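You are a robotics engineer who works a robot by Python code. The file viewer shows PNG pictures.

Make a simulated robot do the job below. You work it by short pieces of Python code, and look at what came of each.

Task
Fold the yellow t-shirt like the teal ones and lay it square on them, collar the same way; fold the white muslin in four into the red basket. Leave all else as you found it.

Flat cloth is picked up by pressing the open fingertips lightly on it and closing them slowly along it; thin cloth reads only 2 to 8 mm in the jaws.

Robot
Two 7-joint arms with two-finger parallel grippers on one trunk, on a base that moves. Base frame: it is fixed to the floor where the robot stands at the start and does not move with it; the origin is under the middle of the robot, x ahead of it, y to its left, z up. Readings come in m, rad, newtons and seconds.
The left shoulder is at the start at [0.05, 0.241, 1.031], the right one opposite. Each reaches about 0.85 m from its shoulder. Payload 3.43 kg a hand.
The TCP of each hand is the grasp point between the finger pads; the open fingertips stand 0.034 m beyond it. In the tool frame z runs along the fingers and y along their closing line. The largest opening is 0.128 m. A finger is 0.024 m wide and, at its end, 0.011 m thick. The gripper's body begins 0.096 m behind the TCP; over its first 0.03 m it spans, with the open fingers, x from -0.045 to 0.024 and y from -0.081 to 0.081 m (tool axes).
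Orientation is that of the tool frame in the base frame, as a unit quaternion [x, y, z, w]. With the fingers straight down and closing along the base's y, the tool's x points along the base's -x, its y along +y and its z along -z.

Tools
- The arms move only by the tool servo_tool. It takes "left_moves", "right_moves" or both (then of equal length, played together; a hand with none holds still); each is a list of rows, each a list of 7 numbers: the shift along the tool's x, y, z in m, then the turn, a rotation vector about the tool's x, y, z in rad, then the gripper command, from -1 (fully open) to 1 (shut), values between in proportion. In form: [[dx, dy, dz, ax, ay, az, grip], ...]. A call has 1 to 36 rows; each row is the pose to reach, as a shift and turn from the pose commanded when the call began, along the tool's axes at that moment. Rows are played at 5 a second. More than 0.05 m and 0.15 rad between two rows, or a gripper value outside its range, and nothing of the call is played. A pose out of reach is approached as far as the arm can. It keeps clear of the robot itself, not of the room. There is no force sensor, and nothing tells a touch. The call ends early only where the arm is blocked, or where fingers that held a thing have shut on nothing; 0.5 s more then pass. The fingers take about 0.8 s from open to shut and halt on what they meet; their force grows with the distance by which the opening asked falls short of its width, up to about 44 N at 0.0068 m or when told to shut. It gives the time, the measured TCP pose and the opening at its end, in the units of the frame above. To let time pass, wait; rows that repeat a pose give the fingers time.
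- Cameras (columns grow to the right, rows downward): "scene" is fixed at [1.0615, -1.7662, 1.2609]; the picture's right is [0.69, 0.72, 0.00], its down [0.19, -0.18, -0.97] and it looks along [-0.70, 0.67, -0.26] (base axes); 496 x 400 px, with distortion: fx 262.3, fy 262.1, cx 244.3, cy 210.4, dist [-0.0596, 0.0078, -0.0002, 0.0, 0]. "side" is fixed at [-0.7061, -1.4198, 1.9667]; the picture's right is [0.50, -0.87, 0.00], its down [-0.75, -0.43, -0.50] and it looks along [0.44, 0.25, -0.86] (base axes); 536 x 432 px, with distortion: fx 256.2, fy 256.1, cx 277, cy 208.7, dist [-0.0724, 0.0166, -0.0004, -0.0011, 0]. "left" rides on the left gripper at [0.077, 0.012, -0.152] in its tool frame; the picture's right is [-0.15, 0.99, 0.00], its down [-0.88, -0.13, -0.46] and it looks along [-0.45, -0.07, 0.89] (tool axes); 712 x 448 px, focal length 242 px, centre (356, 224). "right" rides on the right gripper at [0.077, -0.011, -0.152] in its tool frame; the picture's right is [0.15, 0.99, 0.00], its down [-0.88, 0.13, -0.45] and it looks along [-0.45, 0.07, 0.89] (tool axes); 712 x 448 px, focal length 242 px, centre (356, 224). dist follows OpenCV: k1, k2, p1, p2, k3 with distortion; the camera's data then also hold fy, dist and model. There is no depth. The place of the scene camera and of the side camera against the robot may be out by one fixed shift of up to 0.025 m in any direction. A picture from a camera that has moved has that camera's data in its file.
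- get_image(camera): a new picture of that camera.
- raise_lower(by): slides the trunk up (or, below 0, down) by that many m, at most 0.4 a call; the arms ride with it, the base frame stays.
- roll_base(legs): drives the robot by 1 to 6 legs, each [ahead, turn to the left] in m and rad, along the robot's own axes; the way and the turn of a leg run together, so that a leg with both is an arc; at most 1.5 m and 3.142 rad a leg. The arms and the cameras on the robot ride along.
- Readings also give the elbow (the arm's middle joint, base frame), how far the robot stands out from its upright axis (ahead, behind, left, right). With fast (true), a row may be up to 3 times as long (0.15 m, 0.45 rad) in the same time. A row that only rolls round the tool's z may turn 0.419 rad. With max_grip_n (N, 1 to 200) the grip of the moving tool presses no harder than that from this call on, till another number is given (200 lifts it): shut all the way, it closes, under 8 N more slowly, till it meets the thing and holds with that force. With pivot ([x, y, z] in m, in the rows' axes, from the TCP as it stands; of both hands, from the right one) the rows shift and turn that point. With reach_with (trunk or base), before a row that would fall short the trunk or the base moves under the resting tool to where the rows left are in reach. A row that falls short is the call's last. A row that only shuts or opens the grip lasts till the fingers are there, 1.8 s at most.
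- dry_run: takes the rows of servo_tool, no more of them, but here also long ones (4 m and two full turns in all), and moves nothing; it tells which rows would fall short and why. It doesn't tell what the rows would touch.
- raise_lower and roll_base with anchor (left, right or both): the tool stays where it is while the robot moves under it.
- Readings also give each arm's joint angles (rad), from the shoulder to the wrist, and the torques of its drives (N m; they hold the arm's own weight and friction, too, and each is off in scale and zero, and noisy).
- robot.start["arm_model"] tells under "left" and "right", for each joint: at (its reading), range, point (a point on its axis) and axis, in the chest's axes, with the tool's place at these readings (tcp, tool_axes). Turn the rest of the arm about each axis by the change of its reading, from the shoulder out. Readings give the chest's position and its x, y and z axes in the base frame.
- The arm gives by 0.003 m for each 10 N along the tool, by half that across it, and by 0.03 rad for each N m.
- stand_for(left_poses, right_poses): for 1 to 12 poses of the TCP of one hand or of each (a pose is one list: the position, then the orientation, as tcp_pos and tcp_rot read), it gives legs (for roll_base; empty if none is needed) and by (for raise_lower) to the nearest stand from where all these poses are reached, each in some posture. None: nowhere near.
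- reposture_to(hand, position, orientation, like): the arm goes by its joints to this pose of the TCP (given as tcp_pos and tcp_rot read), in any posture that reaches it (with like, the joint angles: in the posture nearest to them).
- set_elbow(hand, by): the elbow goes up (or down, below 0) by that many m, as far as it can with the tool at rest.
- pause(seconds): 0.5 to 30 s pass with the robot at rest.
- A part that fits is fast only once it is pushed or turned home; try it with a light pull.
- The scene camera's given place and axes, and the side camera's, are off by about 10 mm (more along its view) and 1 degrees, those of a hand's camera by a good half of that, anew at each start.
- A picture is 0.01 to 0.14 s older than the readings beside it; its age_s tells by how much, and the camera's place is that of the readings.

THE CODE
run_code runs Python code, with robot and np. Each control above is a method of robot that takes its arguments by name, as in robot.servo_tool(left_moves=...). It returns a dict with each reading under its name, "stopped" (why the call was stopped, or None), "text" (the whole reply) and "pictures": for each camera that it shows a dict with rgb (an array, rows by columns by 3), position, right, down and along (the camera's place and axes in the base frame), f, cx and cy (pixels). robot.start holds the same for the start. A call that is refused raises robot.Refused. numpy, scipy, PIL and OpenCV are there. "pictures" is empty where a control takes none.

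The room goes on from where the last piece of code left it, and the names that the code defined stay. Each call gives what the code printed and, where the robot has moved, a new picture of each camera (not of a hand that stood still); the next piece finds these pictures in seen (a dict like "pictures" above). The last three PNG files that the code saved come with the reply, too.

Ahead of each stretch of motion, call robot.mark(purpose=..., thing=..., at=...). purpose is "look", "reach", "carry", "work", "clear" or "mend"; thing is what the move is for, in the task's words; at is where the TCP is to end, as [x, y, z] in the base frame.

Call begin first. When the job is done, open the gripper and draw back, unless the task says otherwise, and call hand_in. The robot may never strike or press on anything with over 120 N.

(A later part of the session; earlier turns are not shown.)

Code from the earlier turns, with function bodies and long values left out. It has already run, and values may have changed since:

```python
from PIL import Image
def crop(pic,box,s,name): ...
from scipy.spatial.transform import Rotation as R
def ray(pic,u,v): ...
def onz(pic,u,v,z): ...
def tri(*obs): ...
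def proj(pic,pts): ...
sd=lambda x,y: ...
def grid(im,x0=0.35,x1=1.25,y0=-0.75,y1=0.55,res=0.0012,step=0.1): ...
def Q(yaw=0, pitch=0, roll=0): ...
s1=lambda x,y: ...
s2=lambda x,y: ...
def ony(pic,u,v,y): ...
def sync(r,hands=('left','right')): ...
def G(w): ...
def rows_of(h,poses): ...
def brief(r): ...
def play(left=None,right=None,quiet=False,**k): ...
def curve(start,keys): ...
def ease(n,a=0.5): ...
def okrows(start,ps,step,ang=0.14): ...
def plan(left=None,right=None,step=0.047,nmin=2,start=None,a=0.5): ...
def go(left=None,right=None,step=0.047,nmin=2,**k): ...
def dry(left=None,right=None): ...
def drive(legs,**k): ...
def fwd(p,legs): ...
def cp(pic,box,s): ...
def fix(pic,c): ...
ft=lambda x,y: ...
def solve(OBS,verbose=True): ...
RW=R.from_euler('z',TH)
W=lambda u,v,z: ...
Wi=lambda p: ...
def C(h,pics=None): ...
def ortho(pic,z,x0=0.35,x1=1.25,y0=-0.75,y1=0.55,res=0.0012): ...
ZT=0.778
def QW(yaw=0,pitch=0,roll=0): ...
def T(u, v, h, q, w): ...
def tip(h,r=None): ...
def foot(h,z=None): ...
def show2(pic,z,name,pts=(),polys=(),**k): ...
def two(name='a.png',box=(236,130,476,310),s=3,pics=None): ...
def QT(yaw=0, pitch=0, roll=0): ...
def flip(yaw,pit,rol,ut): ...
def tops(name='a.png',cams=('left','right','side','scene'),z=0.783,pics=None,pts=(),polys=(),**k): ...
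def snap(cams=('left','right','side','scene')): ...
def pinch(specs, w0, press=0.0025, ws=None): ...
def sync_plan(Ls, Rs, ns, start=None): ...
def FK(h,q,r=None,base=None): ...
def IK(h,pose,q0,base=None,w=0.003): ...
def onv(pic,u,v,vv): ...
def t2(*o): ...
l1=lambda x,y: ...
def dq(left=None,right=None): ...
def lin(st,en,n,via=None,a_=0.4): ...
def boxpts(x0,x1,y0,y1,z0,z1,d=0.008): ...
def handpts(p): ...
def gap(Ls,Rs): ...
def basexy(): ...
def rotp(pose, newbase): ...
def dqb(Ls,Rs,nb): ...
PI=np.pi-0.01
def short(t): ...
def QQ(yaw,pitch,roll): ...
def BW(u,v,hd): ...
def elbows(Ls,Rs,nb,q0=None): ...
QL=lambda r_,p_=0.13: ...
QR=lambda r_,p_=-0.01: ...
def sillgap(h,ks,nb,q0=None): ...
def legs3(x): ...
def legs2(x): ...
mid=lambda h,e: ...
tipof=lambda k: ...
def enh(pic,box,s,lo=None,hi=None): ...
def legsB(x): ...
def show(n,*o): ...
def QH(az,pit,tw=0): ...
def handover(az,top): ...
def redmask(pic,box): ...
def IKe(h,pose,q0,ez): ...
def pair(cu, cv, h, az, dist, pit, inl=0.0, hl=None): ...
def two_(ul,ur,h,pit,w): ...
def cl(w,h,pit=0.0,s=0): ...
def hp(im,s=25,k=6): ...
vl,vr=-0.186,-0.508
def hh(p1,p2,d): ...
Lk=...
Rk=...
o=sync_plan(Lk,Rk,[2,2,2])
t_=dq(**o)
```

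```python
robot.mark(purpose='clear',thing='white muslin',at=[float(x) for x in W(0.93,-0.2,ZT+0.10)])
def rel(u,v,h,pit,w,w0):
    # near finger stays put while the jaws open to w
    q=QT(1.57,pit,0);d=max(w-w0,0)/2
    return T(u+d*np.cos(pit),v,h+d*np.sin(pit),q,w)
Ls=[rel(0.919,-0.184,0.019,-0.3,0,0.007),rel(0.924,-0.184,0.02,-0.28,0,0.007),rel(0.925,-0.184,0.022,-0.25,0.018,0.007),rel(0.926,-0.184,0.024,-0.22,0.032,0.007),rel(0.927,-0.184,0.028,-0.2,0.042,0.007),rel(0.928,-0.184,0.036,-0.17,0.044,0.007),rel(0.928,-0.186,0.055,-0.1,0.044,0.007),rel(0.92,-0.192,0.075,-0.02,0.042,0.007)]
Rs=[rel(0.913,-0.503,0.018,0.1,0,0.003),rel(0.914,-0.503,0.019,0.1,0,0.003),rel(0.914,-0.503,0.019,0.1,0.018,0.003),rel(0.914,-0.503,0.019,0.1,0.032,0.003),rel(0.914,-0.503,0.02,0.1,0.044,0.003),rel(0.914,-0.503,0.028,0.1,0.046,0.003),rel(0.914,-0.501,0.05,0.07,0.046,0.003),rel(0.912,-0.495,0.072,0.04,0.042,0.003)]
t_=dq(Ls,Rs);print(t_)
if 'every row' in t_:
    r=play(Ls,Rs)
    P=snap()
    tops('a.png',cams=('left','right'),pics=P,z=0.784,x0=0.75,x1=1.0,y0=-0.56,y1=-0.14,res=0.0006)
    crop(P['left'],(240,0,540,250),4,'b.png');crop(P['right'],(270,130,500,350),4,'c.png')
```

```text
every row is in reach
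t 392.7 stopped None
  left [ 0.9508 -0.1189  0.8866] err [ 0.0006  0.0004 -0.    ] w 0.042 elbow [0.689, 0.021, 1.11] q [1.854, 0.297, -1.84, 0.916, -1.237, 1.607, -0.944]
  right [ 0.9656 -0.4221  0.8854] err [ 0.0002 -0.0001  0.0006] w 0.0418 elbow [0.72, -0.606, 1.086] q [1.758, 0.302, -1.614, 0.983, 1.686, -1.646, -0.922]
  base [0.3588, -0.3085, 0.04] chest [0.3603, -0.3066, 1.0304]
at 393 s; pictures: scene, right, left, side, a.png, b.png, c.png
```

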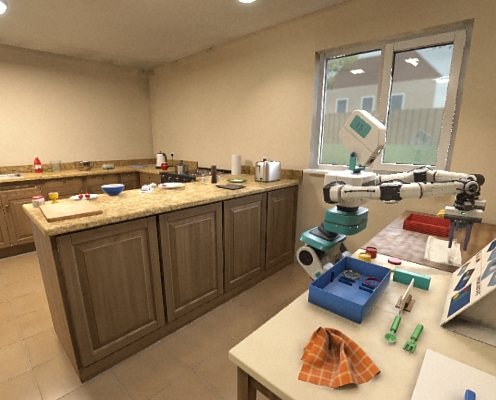

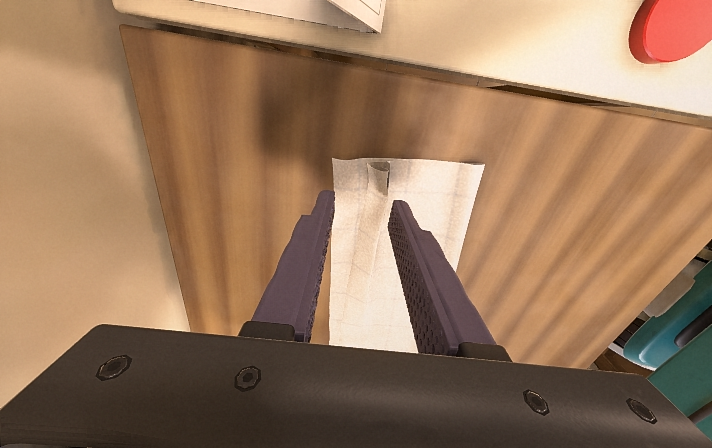

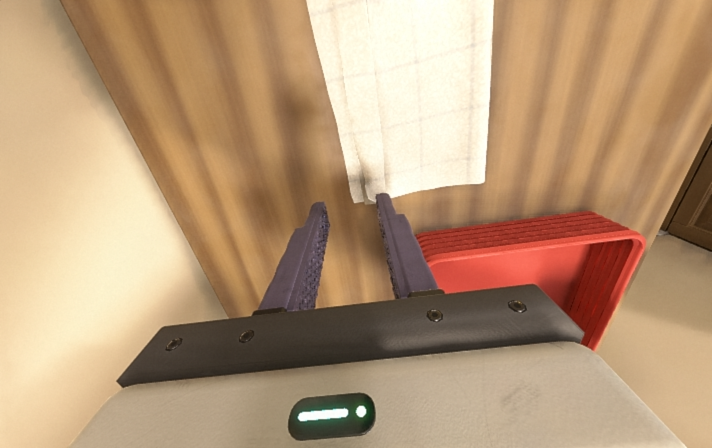

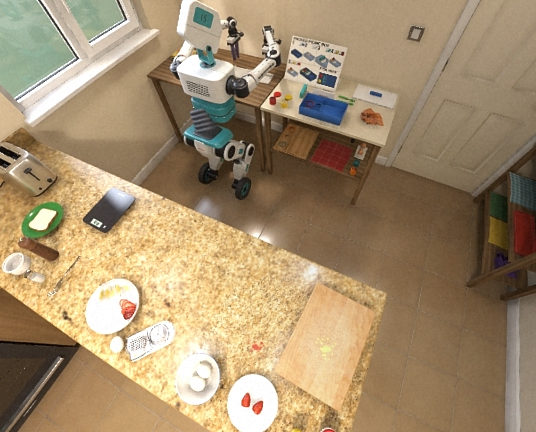

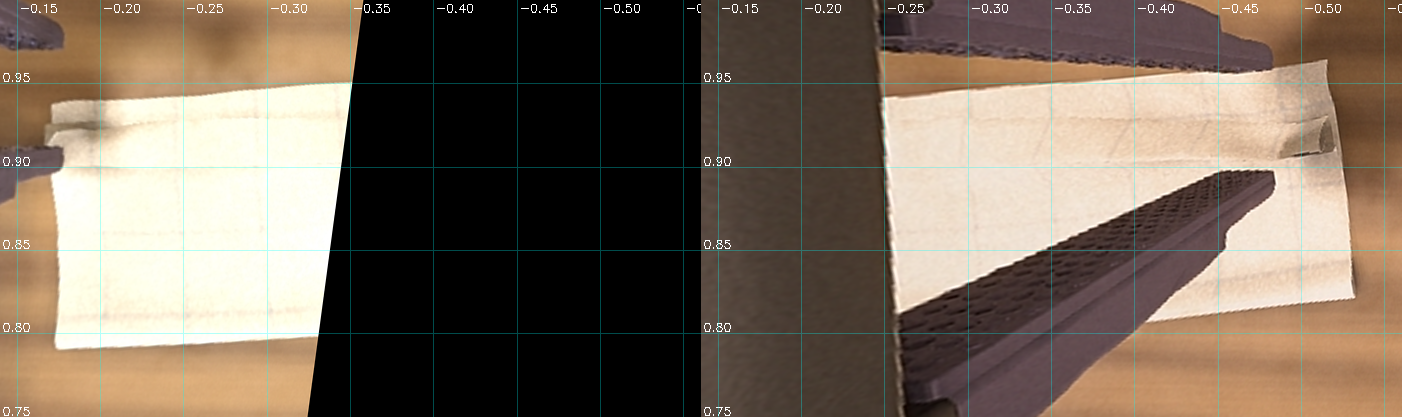

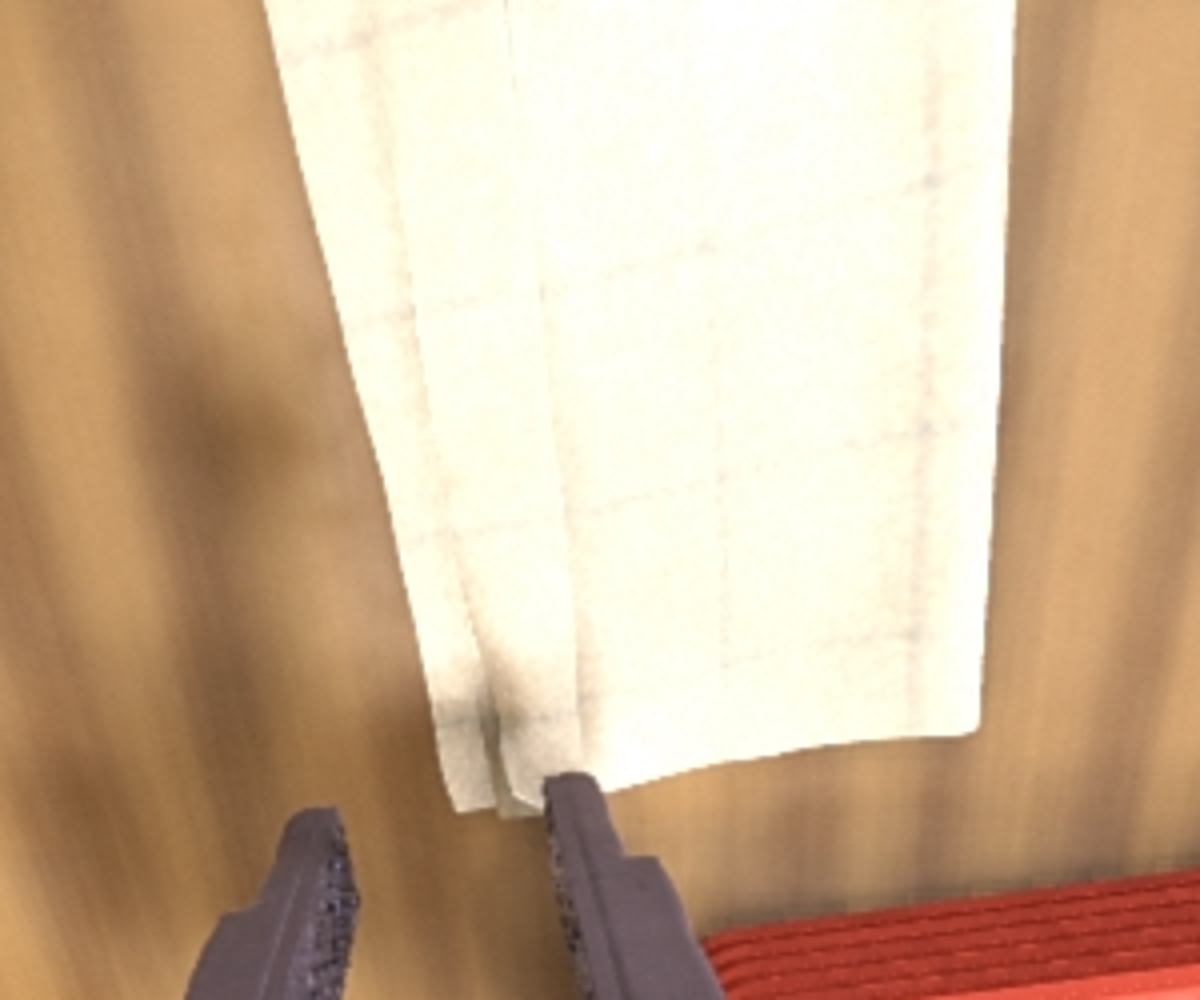

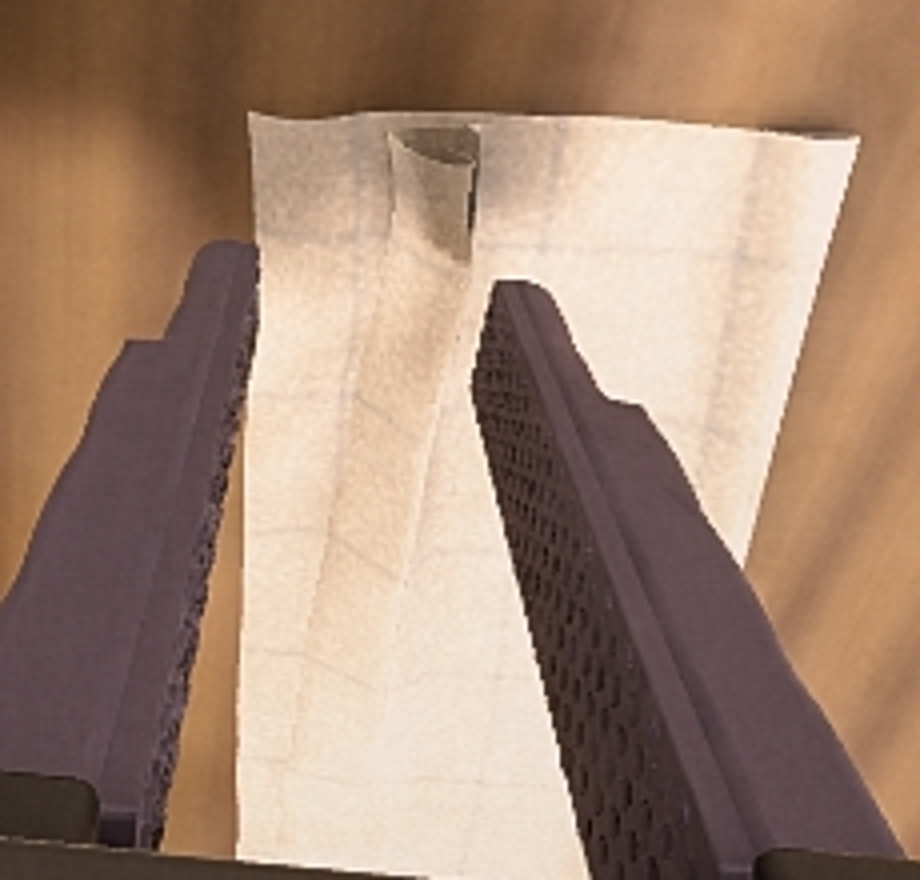

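```python
crop(P['right'],(345,148,415,218),14,'a.png')
Image.fromarray(enh(P['right'],(320,150,440,350),6,120,250)).save('b.png')
Image.fromarray(np.hstack([enh(P['left'],(335,150,405,215),10,120,255),enh(P['scene'],(420,230,462,269),17,120,245)[:650]])).save('c.png')
```

```text
at 393 s; pictures: a.png, b.png, c.png
```

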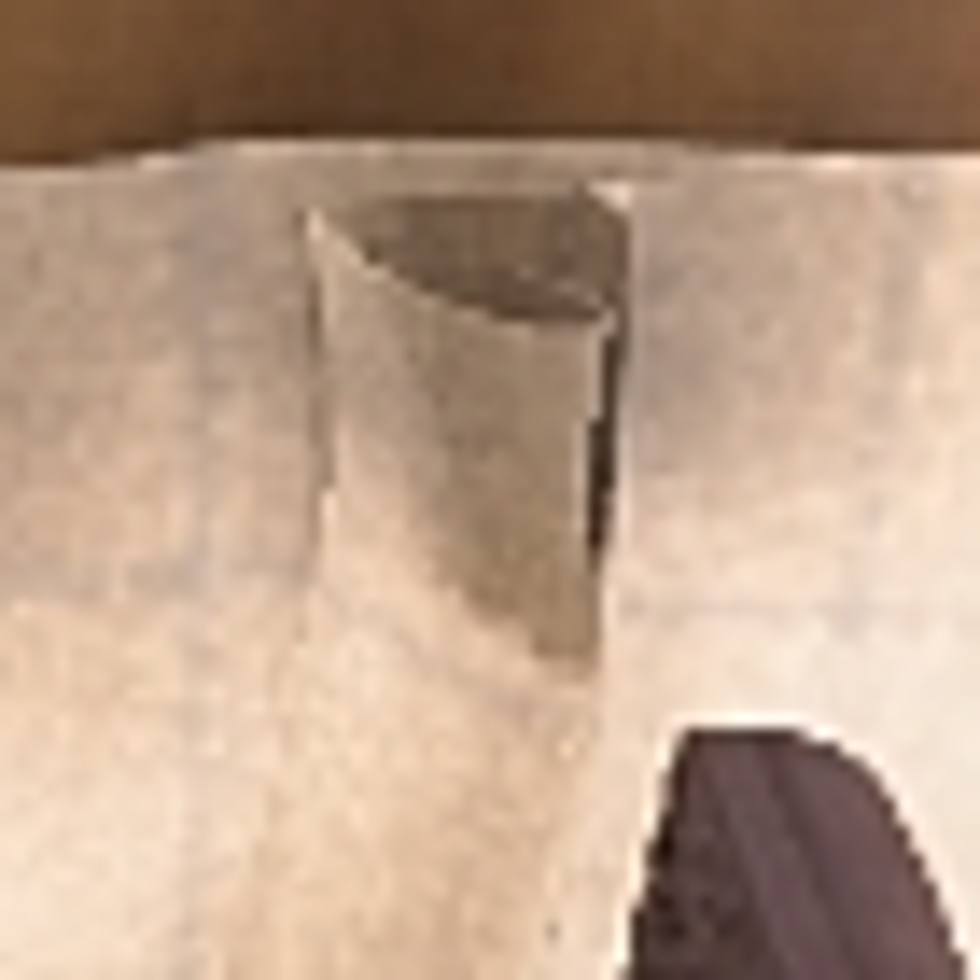

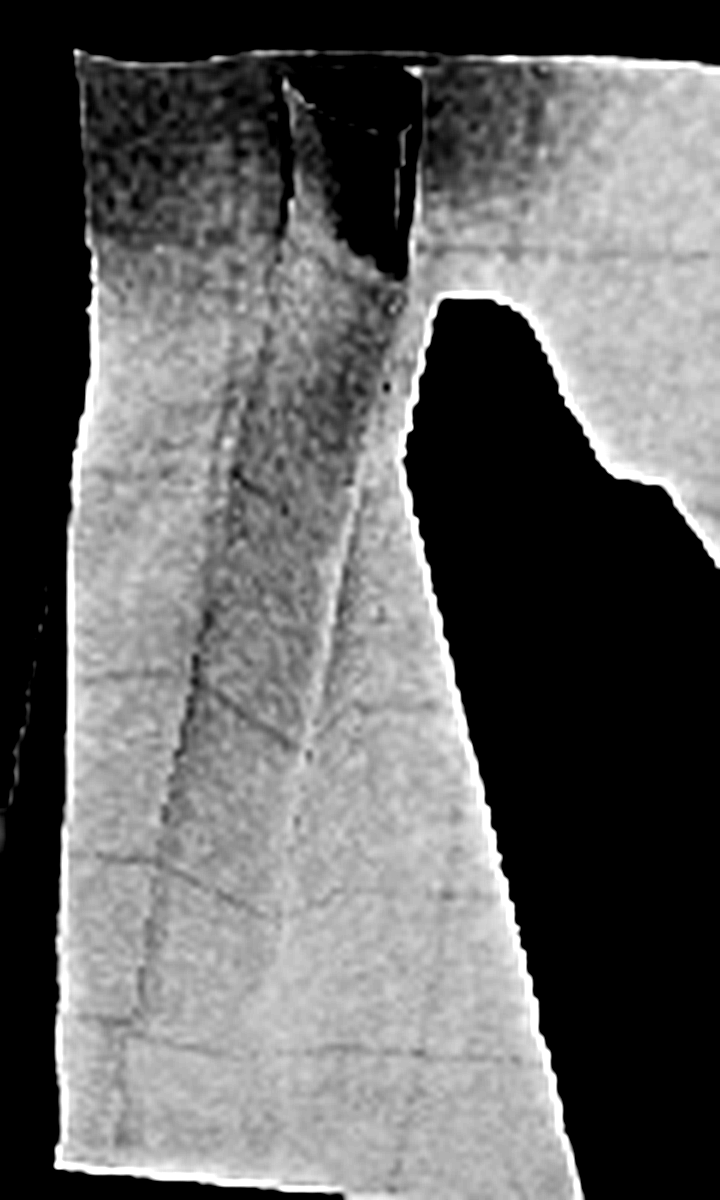

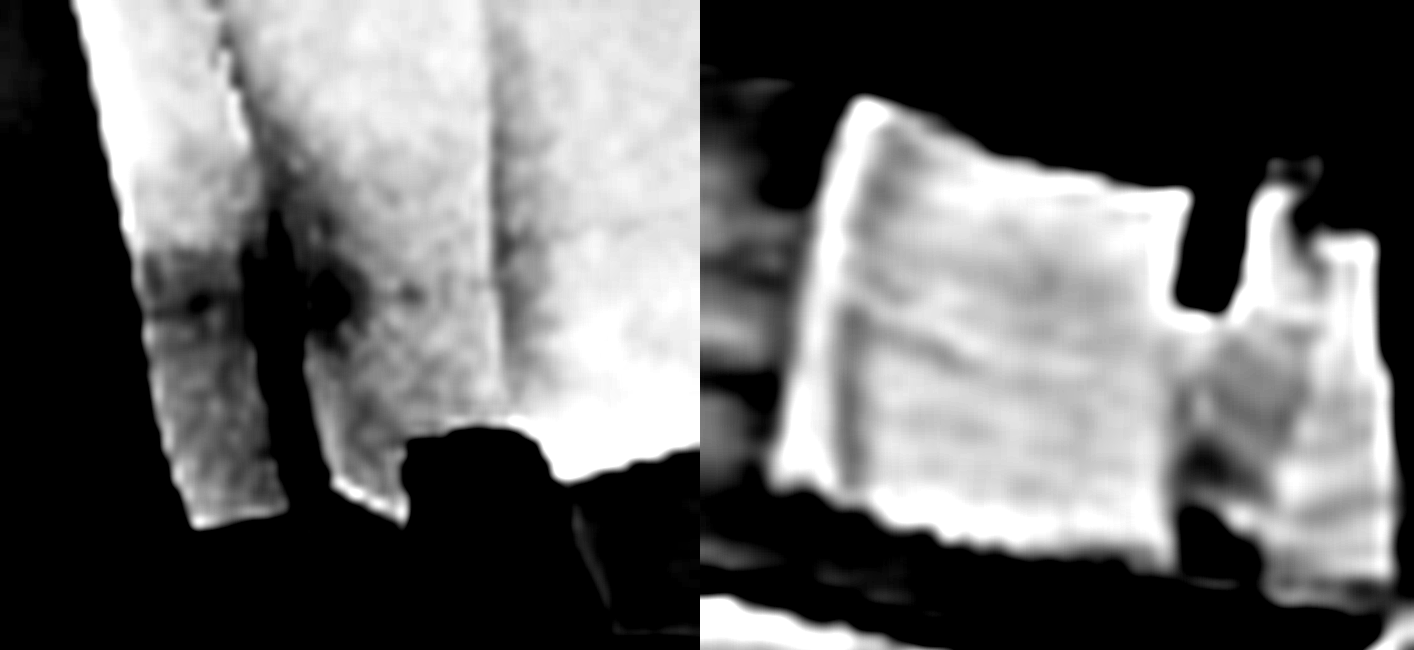

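```python
crop(P['left'],(340,160,400,215),16,'a.png')
crop(P['scene'],(420,230,462,269),22,'b.png')
a=show2(C('right',P),0.784,None,x0=0.78,x1=0.98,y0=-0.55,y1=-0.25,res=0.0004)
b=show2(C('left',P),0.784,None,x0=0.78,x1=0.98,y0=-0.36,y1=-0.15,res=0.0004)
Image.fromarray(np.vstack([np.hstack([b,a]),np.hstack([hp(b,8,12),hp(a,8,12)])])).save('c.png')
```

```text
Traceback (most recent call last):
  File "code182", line 5, in <module>
    Image.fromarray(np.vstack([np.hstack([b,a]),np.hstack([hp(b,8,12),hp(a,8,12)])])).save('c.png')
                    ~~~~~~~~~^^^^^^^^^^^^^^^^^^^^^^^^^^^^^^^^^^^^^^^^^^^^^^^^^^^^^^^
ValueError: all the input arrays must have same number of dimensions, but the array at index 0 has 3 dimension(s) and the array at index 1 has 2 dimension(s)
at 393 s; pictures: a.png, b.png
```

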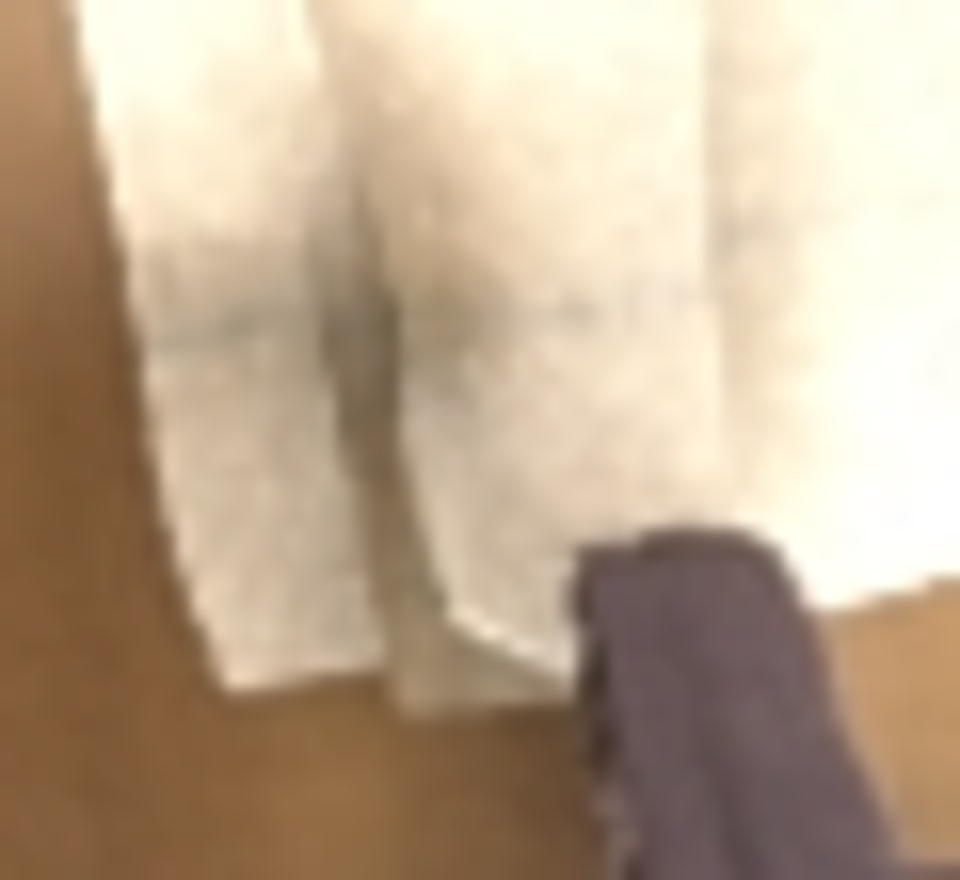

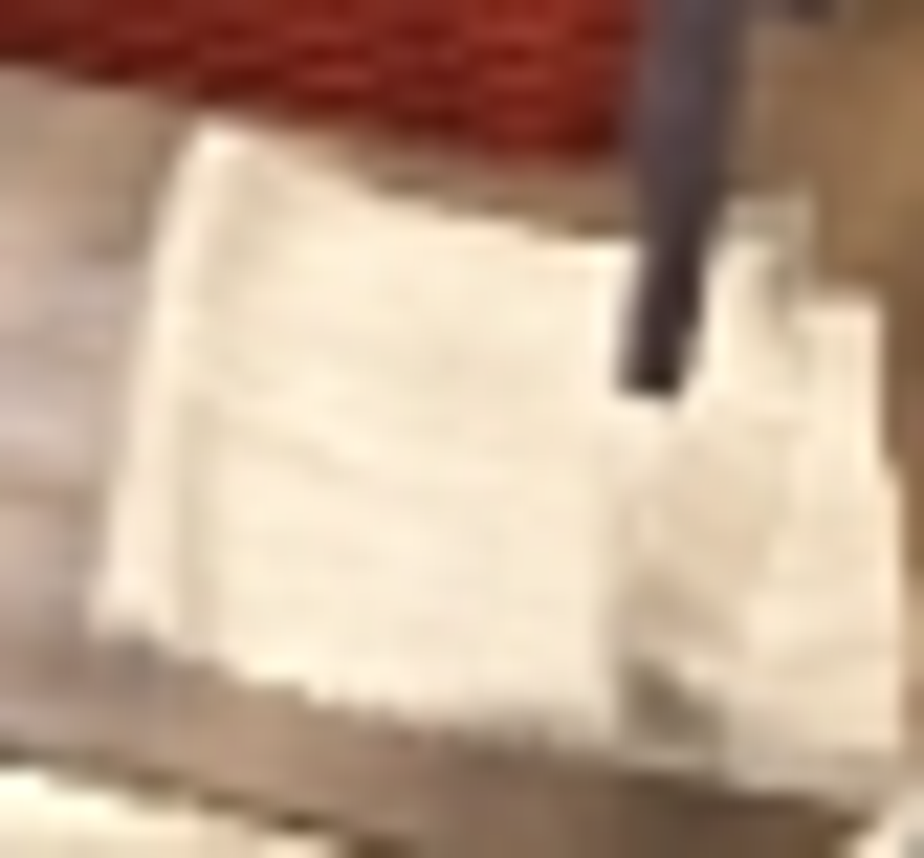

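```python
a=show2(C('right',P),0.784,None,x0=0.78,x1=0.98,y0=-0.55,y1=-0.25,res=0.0004)
b=show2(C('left',P),0.784,None,x0=0.78,x1=0.98,y0=-0.38,y1=-0.15,res=0.0004)
Image.fromarray(np.hstack([hp(b,8,14),hp(a,8,14)])).save('c.png')
def bb(cu,cv,h,az=0.0,d=0.10,rl=0.0,w=0,pl=0.13,pr=-0.01,dh=0.0):
    # back to back: left near, right far, az = direction from left to right
    e=np.array([np.cos(az),np.sin(az)]);c=np.array([cu,cv]);Z=RW*R.from_euler('z',az)*RW.inv()
    return T(*(c-e*d/2),h+dh,Z*QT(0,pl,rl),w),T(*(c+e*d/2),h,Z*QT(PI,pr,rl),w)
k=bb(0.865,-0.3485,0.003,0.07,w=0.04)
print(gap([k[0]],[k[1]]))
b0=basexy();print(b0)
k1=bb(0.865,-0.3485,0.06,0.07,w=0.04)
mid=(T(0.86,-0.26,0.09,QT(0.8,0.08,0),0.04),T(0.925,-0.43,0.085,QT(2.4,0,0),0.04))
for dh_ in (0,0.15,-0.15):
    nb=b0+[0,0,dh_]
    print(dh_,dqb([mid[0],k1[0],k[0]],[mid[1],k1[1],k[1]],nb)[:400])
```

```text
[0.028]
[ 0.3588 -0.3085  0.04  ]
0 every row is in reach
0.15 every row is in reach
-0.15 right hand would fall short: row 1, 2, 3 (row 1: the arm would meet the robot's body; short by 0.004 m and 0.017 rad; no clear posture reaches the last pose from here; it does with the base 0.1 m ahead and 0.0 to the left; it does with the tool turned by [0.07, -0.244, 0.0] rad about the base axes; with reach_with the robot looks for a place from which the rows are in reach)
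at 393 s; pictures: scene, side, c.png
```

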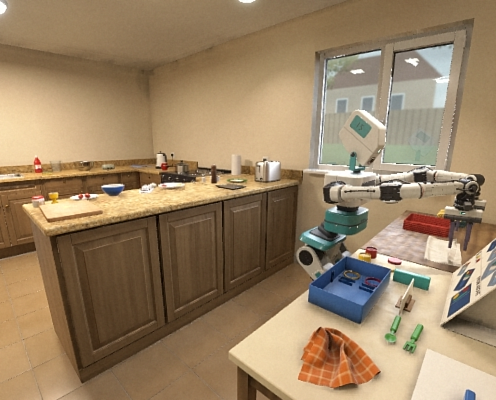

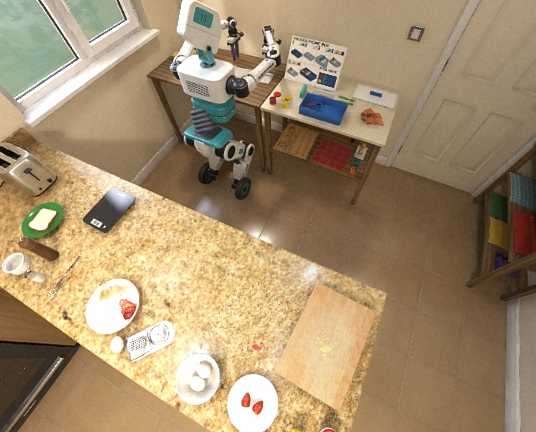

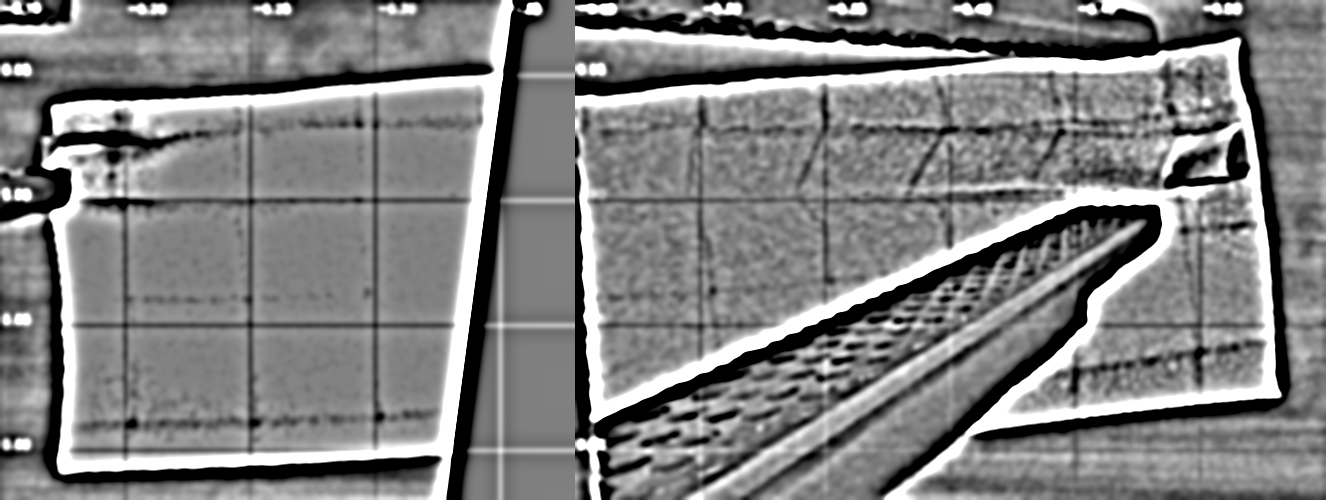

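```python
for dh_ in (0.45,0.6,0.75,0.9):
    nb=b0+[0,0,dh_]
    for rl in (0.0,-0.15):
        ks=[bb(0.78,-0.12,0.19,0.1,rl=0.1),bb(0.767,-0.03,0.11,0,rl=0.05),bb(0.767,0.04,0.04,0,rl=rl/2),bb(0.767,0.072,0.015,0,rl=rl)]
        k2=bb(0.85,-0.3485,0.2,0.07)
        Ls=[k2[0]];Rs=[k2[1]]
        Ls+=[rotp(k_[0],nb) for k_ in ks];Rs+=[rotp(k_[1],nb) for k_ in ks]
        t_=dq([mid[0],k1[0]]+Ls,[mid[1],k1[1]]+Rs)
        print(dh_,rl,t_[:500]);print()
```

```text
0.45 0.0 left hand would fall short: row 3 (row 3: the arm would meet the other arm; short by 0.021 m and 0.0 rad; another posture of the arm reaches the last pose; with reach_with the robot looks for a place from which the rows are in reach)
right hand would fall short: row 3, 5, 6, 7 (row 3: the arm would meet the other arm; short by 0.037 m and 0.0 rad; no clear posture reaches the last pose from here; with reach_with the robot looks for a place from which the rows are in reach)

0.45 -0.15 left hand would fall short: row 3 (row 3: the arm would meet the other arm; short by 0.021 m and 0.0 rad; another posture of the arm reaches the last pose; with reach_with the robot looks for a place from which the rows are in reach)
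right hand would fall short: row 3, 5, 6, 7 (row 3: the arm would meet the other arm; short by 0.037 m and 0.0 rad; no clear posture reaches the last pose from here; with reach_with the robot looks for a place from which the rows are in reach)

0.6 0.0 left hand would fall short: row 3 (row 3: the arm would meet the other arm; short by 0.021 m and 0.0 rad; another posture of the arm reaches the last pose; with reach_with the robot looks for a place from which the rows are in reach)
right hand would fall short: row 3, 6, 7 (row 3: the arm would meet the other arm; short by 0.037 m and 0.0 rad; no clear posture reaches the last pose from here; it does with the base 0.2 m ahead and 0.0 to the left; it does with the tool turned by [0.454, -0.262, 

0.6 -0.15 left hand would fall short: row 3 (row 3: the arm would meet the other arm; short by 0.021 m and 0.0 rad; another posture of the arm reaches the last pose; with reach_with the robot looks for a place from which the rows are in reach)
right hand would fall short: row 3, 6, 7 (row 3: the arm would meet the other arm; short by 0.037 m and 0.0 rad; no clear posture reaches the last pose from here; it does with the base 0.2 m ahead and 0.0 to the left; with reach_with the robot looks for a place from

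0.75 0.0 left hand would fall short: row 3 (row 3: the arm would meet the other arm; short by 0.021 m and 0.0 rad; another posture of the arm reaches the last pose; with reach_with the robot looks for a place from which the rows are in reach)
right hand would fall short: row 3, 7 (row 3: the arm would meet the other arm; short by 0.037 m and 0.0 rad; no clear posture reaches the last pose from here; it does with the base 0.1 m ahead and 0.0 to the left; it does with the tool turned by [0.035, -0.262, 0.0

0.75 -0.15 left hand would fall short: row 3 (row 3: the arm would meet the other arm; short by 0.021 m and 0.0 rad; another posture of the arm reaches the last pose; with reach_with the robot looks for a place from which the rows are in reach)
right hand would fall short: row 3, 6, 7 (row 3: the arm would meet the other arm; short by 0.037 m and 0.0 rad; no clear posture reaches the last pose from here; it does with the base 0.2 m ahead and 0.0 to the left; it does with the tool turned by [0.401, -0.332, 

0.9 0.0 left hand would fall short: row 3, 4 (row 3: the arm would meet the other arm; short by 0.021 m and 0.0 rad; another posture of the arm reaches the last pose; with reach_with the robot looks for a place from which the rows are in reach)
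right hand would fall short: row 3 (row 3: the arm would meet the other arm; short by 0.037 m and 0.0 rad; another posture of the arm reaches the last pose; with reach_with the robot looks for a place from which the rows are in reach)

0.9 -0.15 left hand would fall short: row 3, 4, 7 (row 3: the arm would meet the other arm; short by 0.021 m and 0.0 rad; another posture of the arm reaches the last pose; with reach_with the robot looks for a place from which the rows are in reach)
right hand would fall short: row 3, 7 (row 3: the arm would meet the other arm; short by 0.037 m and 0.0 rad; no clear posture reaches the last pose from here; it does with the base 0.1 m ahead and 0.0 to the left; it does with the tool turned by [-0.017, -0.2
at 393 s; pictures: scene, side
```

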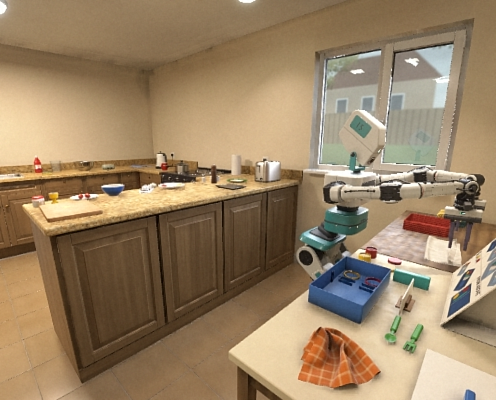

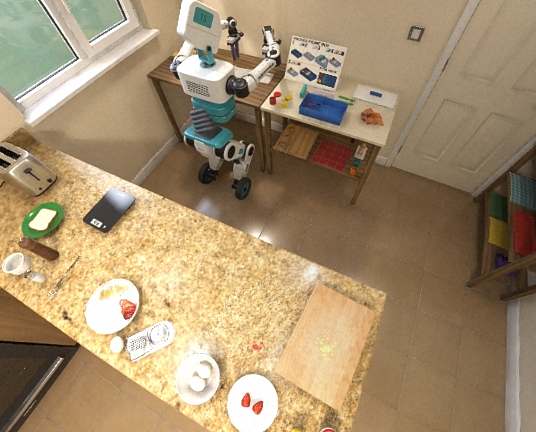

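```python
robot.mark(purpose='reach',thing='white muslin',at=[float(x) for x in W(0.865,-0.348,ZT+0.037)])
k1=bb(0.866,-0.348,0.045,0.06,w=0.04,d=0.10)
mid=(T(0.86,-0.255,0.085,QT(0.8,0.08,0),0.04),T(0.93,-0.425,0.08,QT(2.4,0,0),0.04))
mid2=(T(0.818,-0.325,0.068,QT(0.22,0.13,0),0.04),T(0.924,-0.365,0.066,QT(3.03,-0.01,0),0.04))
o=sync_plan([mid[0],mid2[0],k1[0]],[mid[1],mid2[1],k1[1]],[6,5,3])
print(gap(o['left'],o['right']))
t_=dq(**o);print(t_)
if 'every row' in t_ and gap(o['left'],o['right']).min()>0.02:
    r=play(**o)
    P=snap()
    tops('a.png',cams=('left','right'),pics=P,z=0.784,x0=0.75,x1=1.0,y0=-0.56,y1=-0.14,res=0.0006,polys=[foot('left')[:4],foot('left')[4:],foot('right')[:4],foot('right')[4:]])
```

```text
[0.13  0.109 0.096 0.085 0.063 0.048 0.024 0.009 0.004 0.007 0.015 0.018 0.023 0.028]
every row is in reach
at 393 s; pictures: scene, side
```

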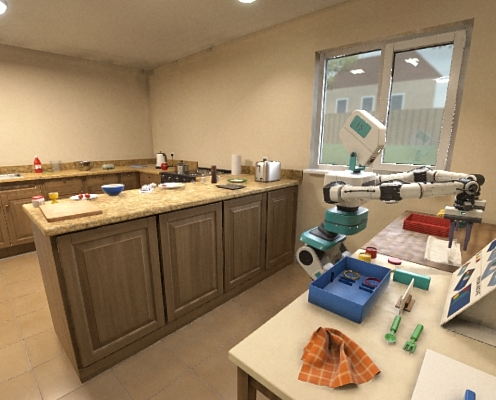

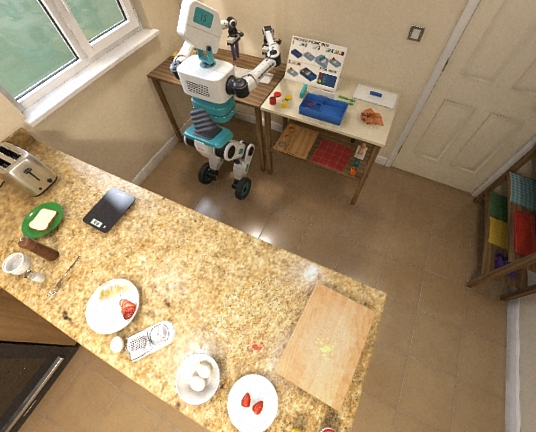

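```python
mid=(T(0.85,-0.24,0.085,QT(0.72,0.1,0),0.04),T(0.932,-0.445,0.08,QT(2.45,0,0),0.04))
mid2=(T(0.805,-0.31,0.07,QT(0.1,0.14,0),0.04),T(0.928,-0.38,0.068,QT(3.16,-0.01,0),0.04))
o=sync_plan([mid[0],mid2[0],k1[0]],[mid[1],mid2[1],k1[1]],[7,6,3])
g_=gap(o['left'],o['right']);print(g_)
t_=dq(**o);print(t_)
if 'every row' in t_ and g_.min()>0.02:
    r=play(**o)
    P=snap()
    tops('a.png',cams=('left','right'),pics=P,z=0.784,x0=0.75,x1=1.0,y0=-0.56,y1=-0.14,res=0.0006,polys=[foot('left')[:4],foot('left')[4:],foot('right')[:4],foot('right')[4:]])
```

```text
[0.14  0.128 0.122 0.121 0.104 0.09  0.079 0.06  0.041 0.033 0.033 0.037 0.046 0.043 0.037 0.028]
every row is in reach
t 396.3 stopped None
  left [ 0.837  -0.2874  0.8568] err [0.0007 0.0004 0.0001] w 0.042 elbow [0.695, -0.013, 1.115] q [1.855, 0.187, -1.742, 1.522, -1.415, 1.45, -1.735]
  right [ 0.9406 -0.2735  0.8571] err [ 0.0005 -0.      0.0001] w 0.0418 elbow [0.72, -0.472, 1.067] q [1.689, -0.133, -1.581, 0.62, 1.663, -1.663, -2.471]
  base [0.3588, -0.3085, 0.04] chest [0.3603, -0.3066, 1.0314]
at 396 s; pictures: scene, right, left, side, a.png
```

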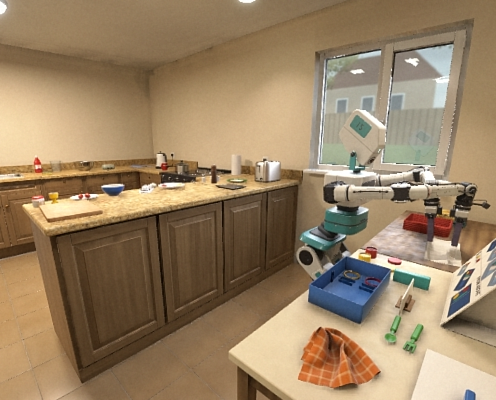

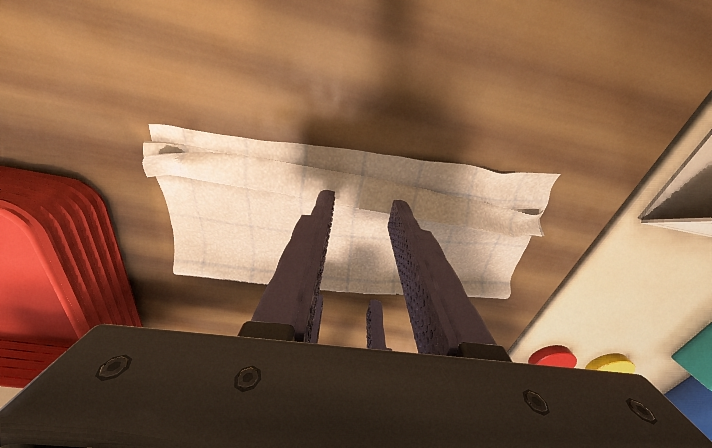

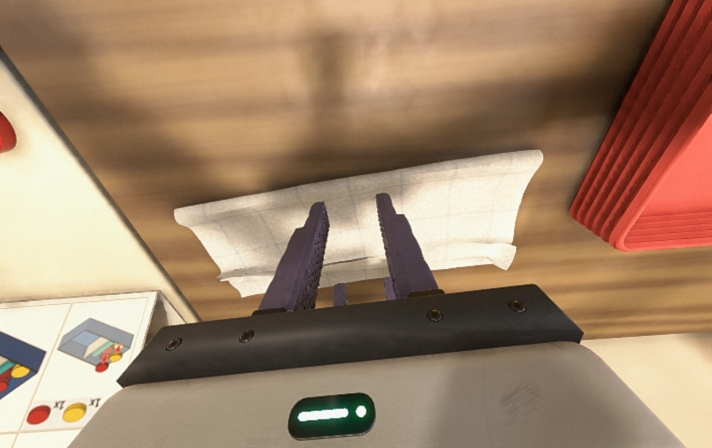

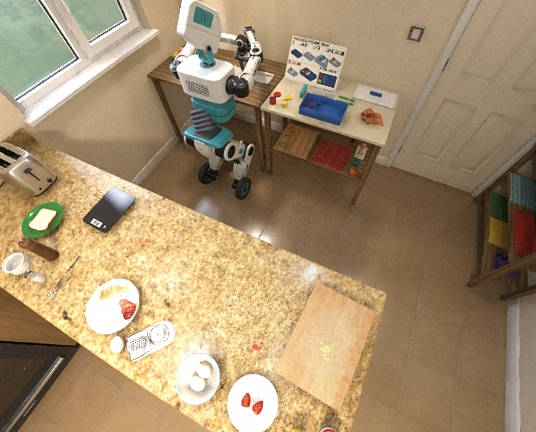

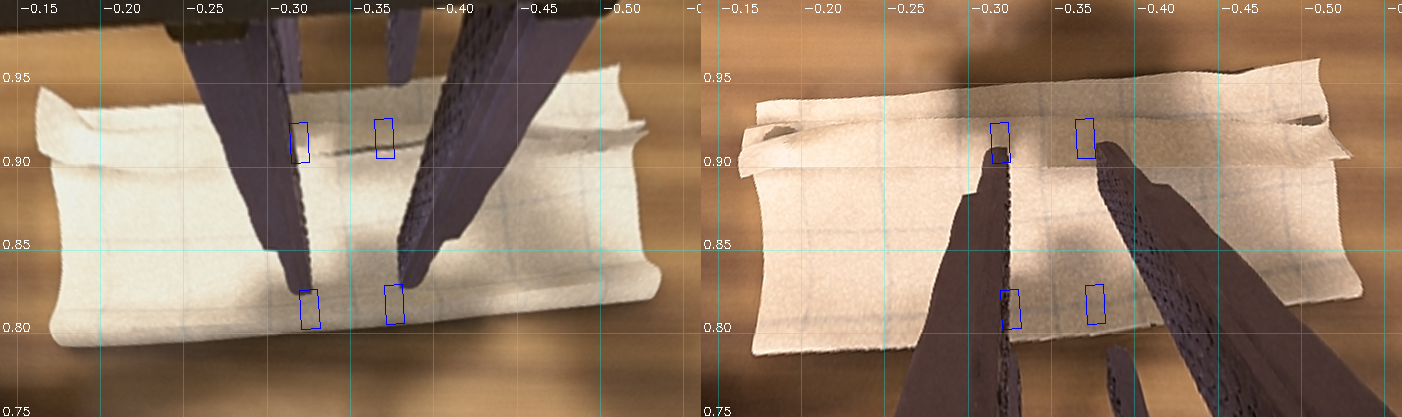

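```python
crop(P['left'],(160,135,560,310),4,'a.png')
crop(P['right'],(130,110,580,310),4,'b.png')
im1=Image.fromarray(P['left']['rgb']).crop((440,215,530,280)).resize((900,650),Image.BICUBIC)
im2=Image.fromarray(P['left']['rgb']).crop((200,240,290,305)).resize((900,650),Image.BICUBIC)
im3=Image.fromarray(P['right']['rgb']).crop((135,118,225,183)).resize((900,650),Image.BICUBIC)
im4=Image.fromarray(P['right']['rgb']).crop((475,180,565,245)).resize((900,650),Image.BICUBIC)
Image.fromarray(np.vstack([np.hstack([im1,im2]),np.hstack([im3,im4])])).save('c.png')
```

```text
at 396 s; pictures: a.png, b.png, c.png
```

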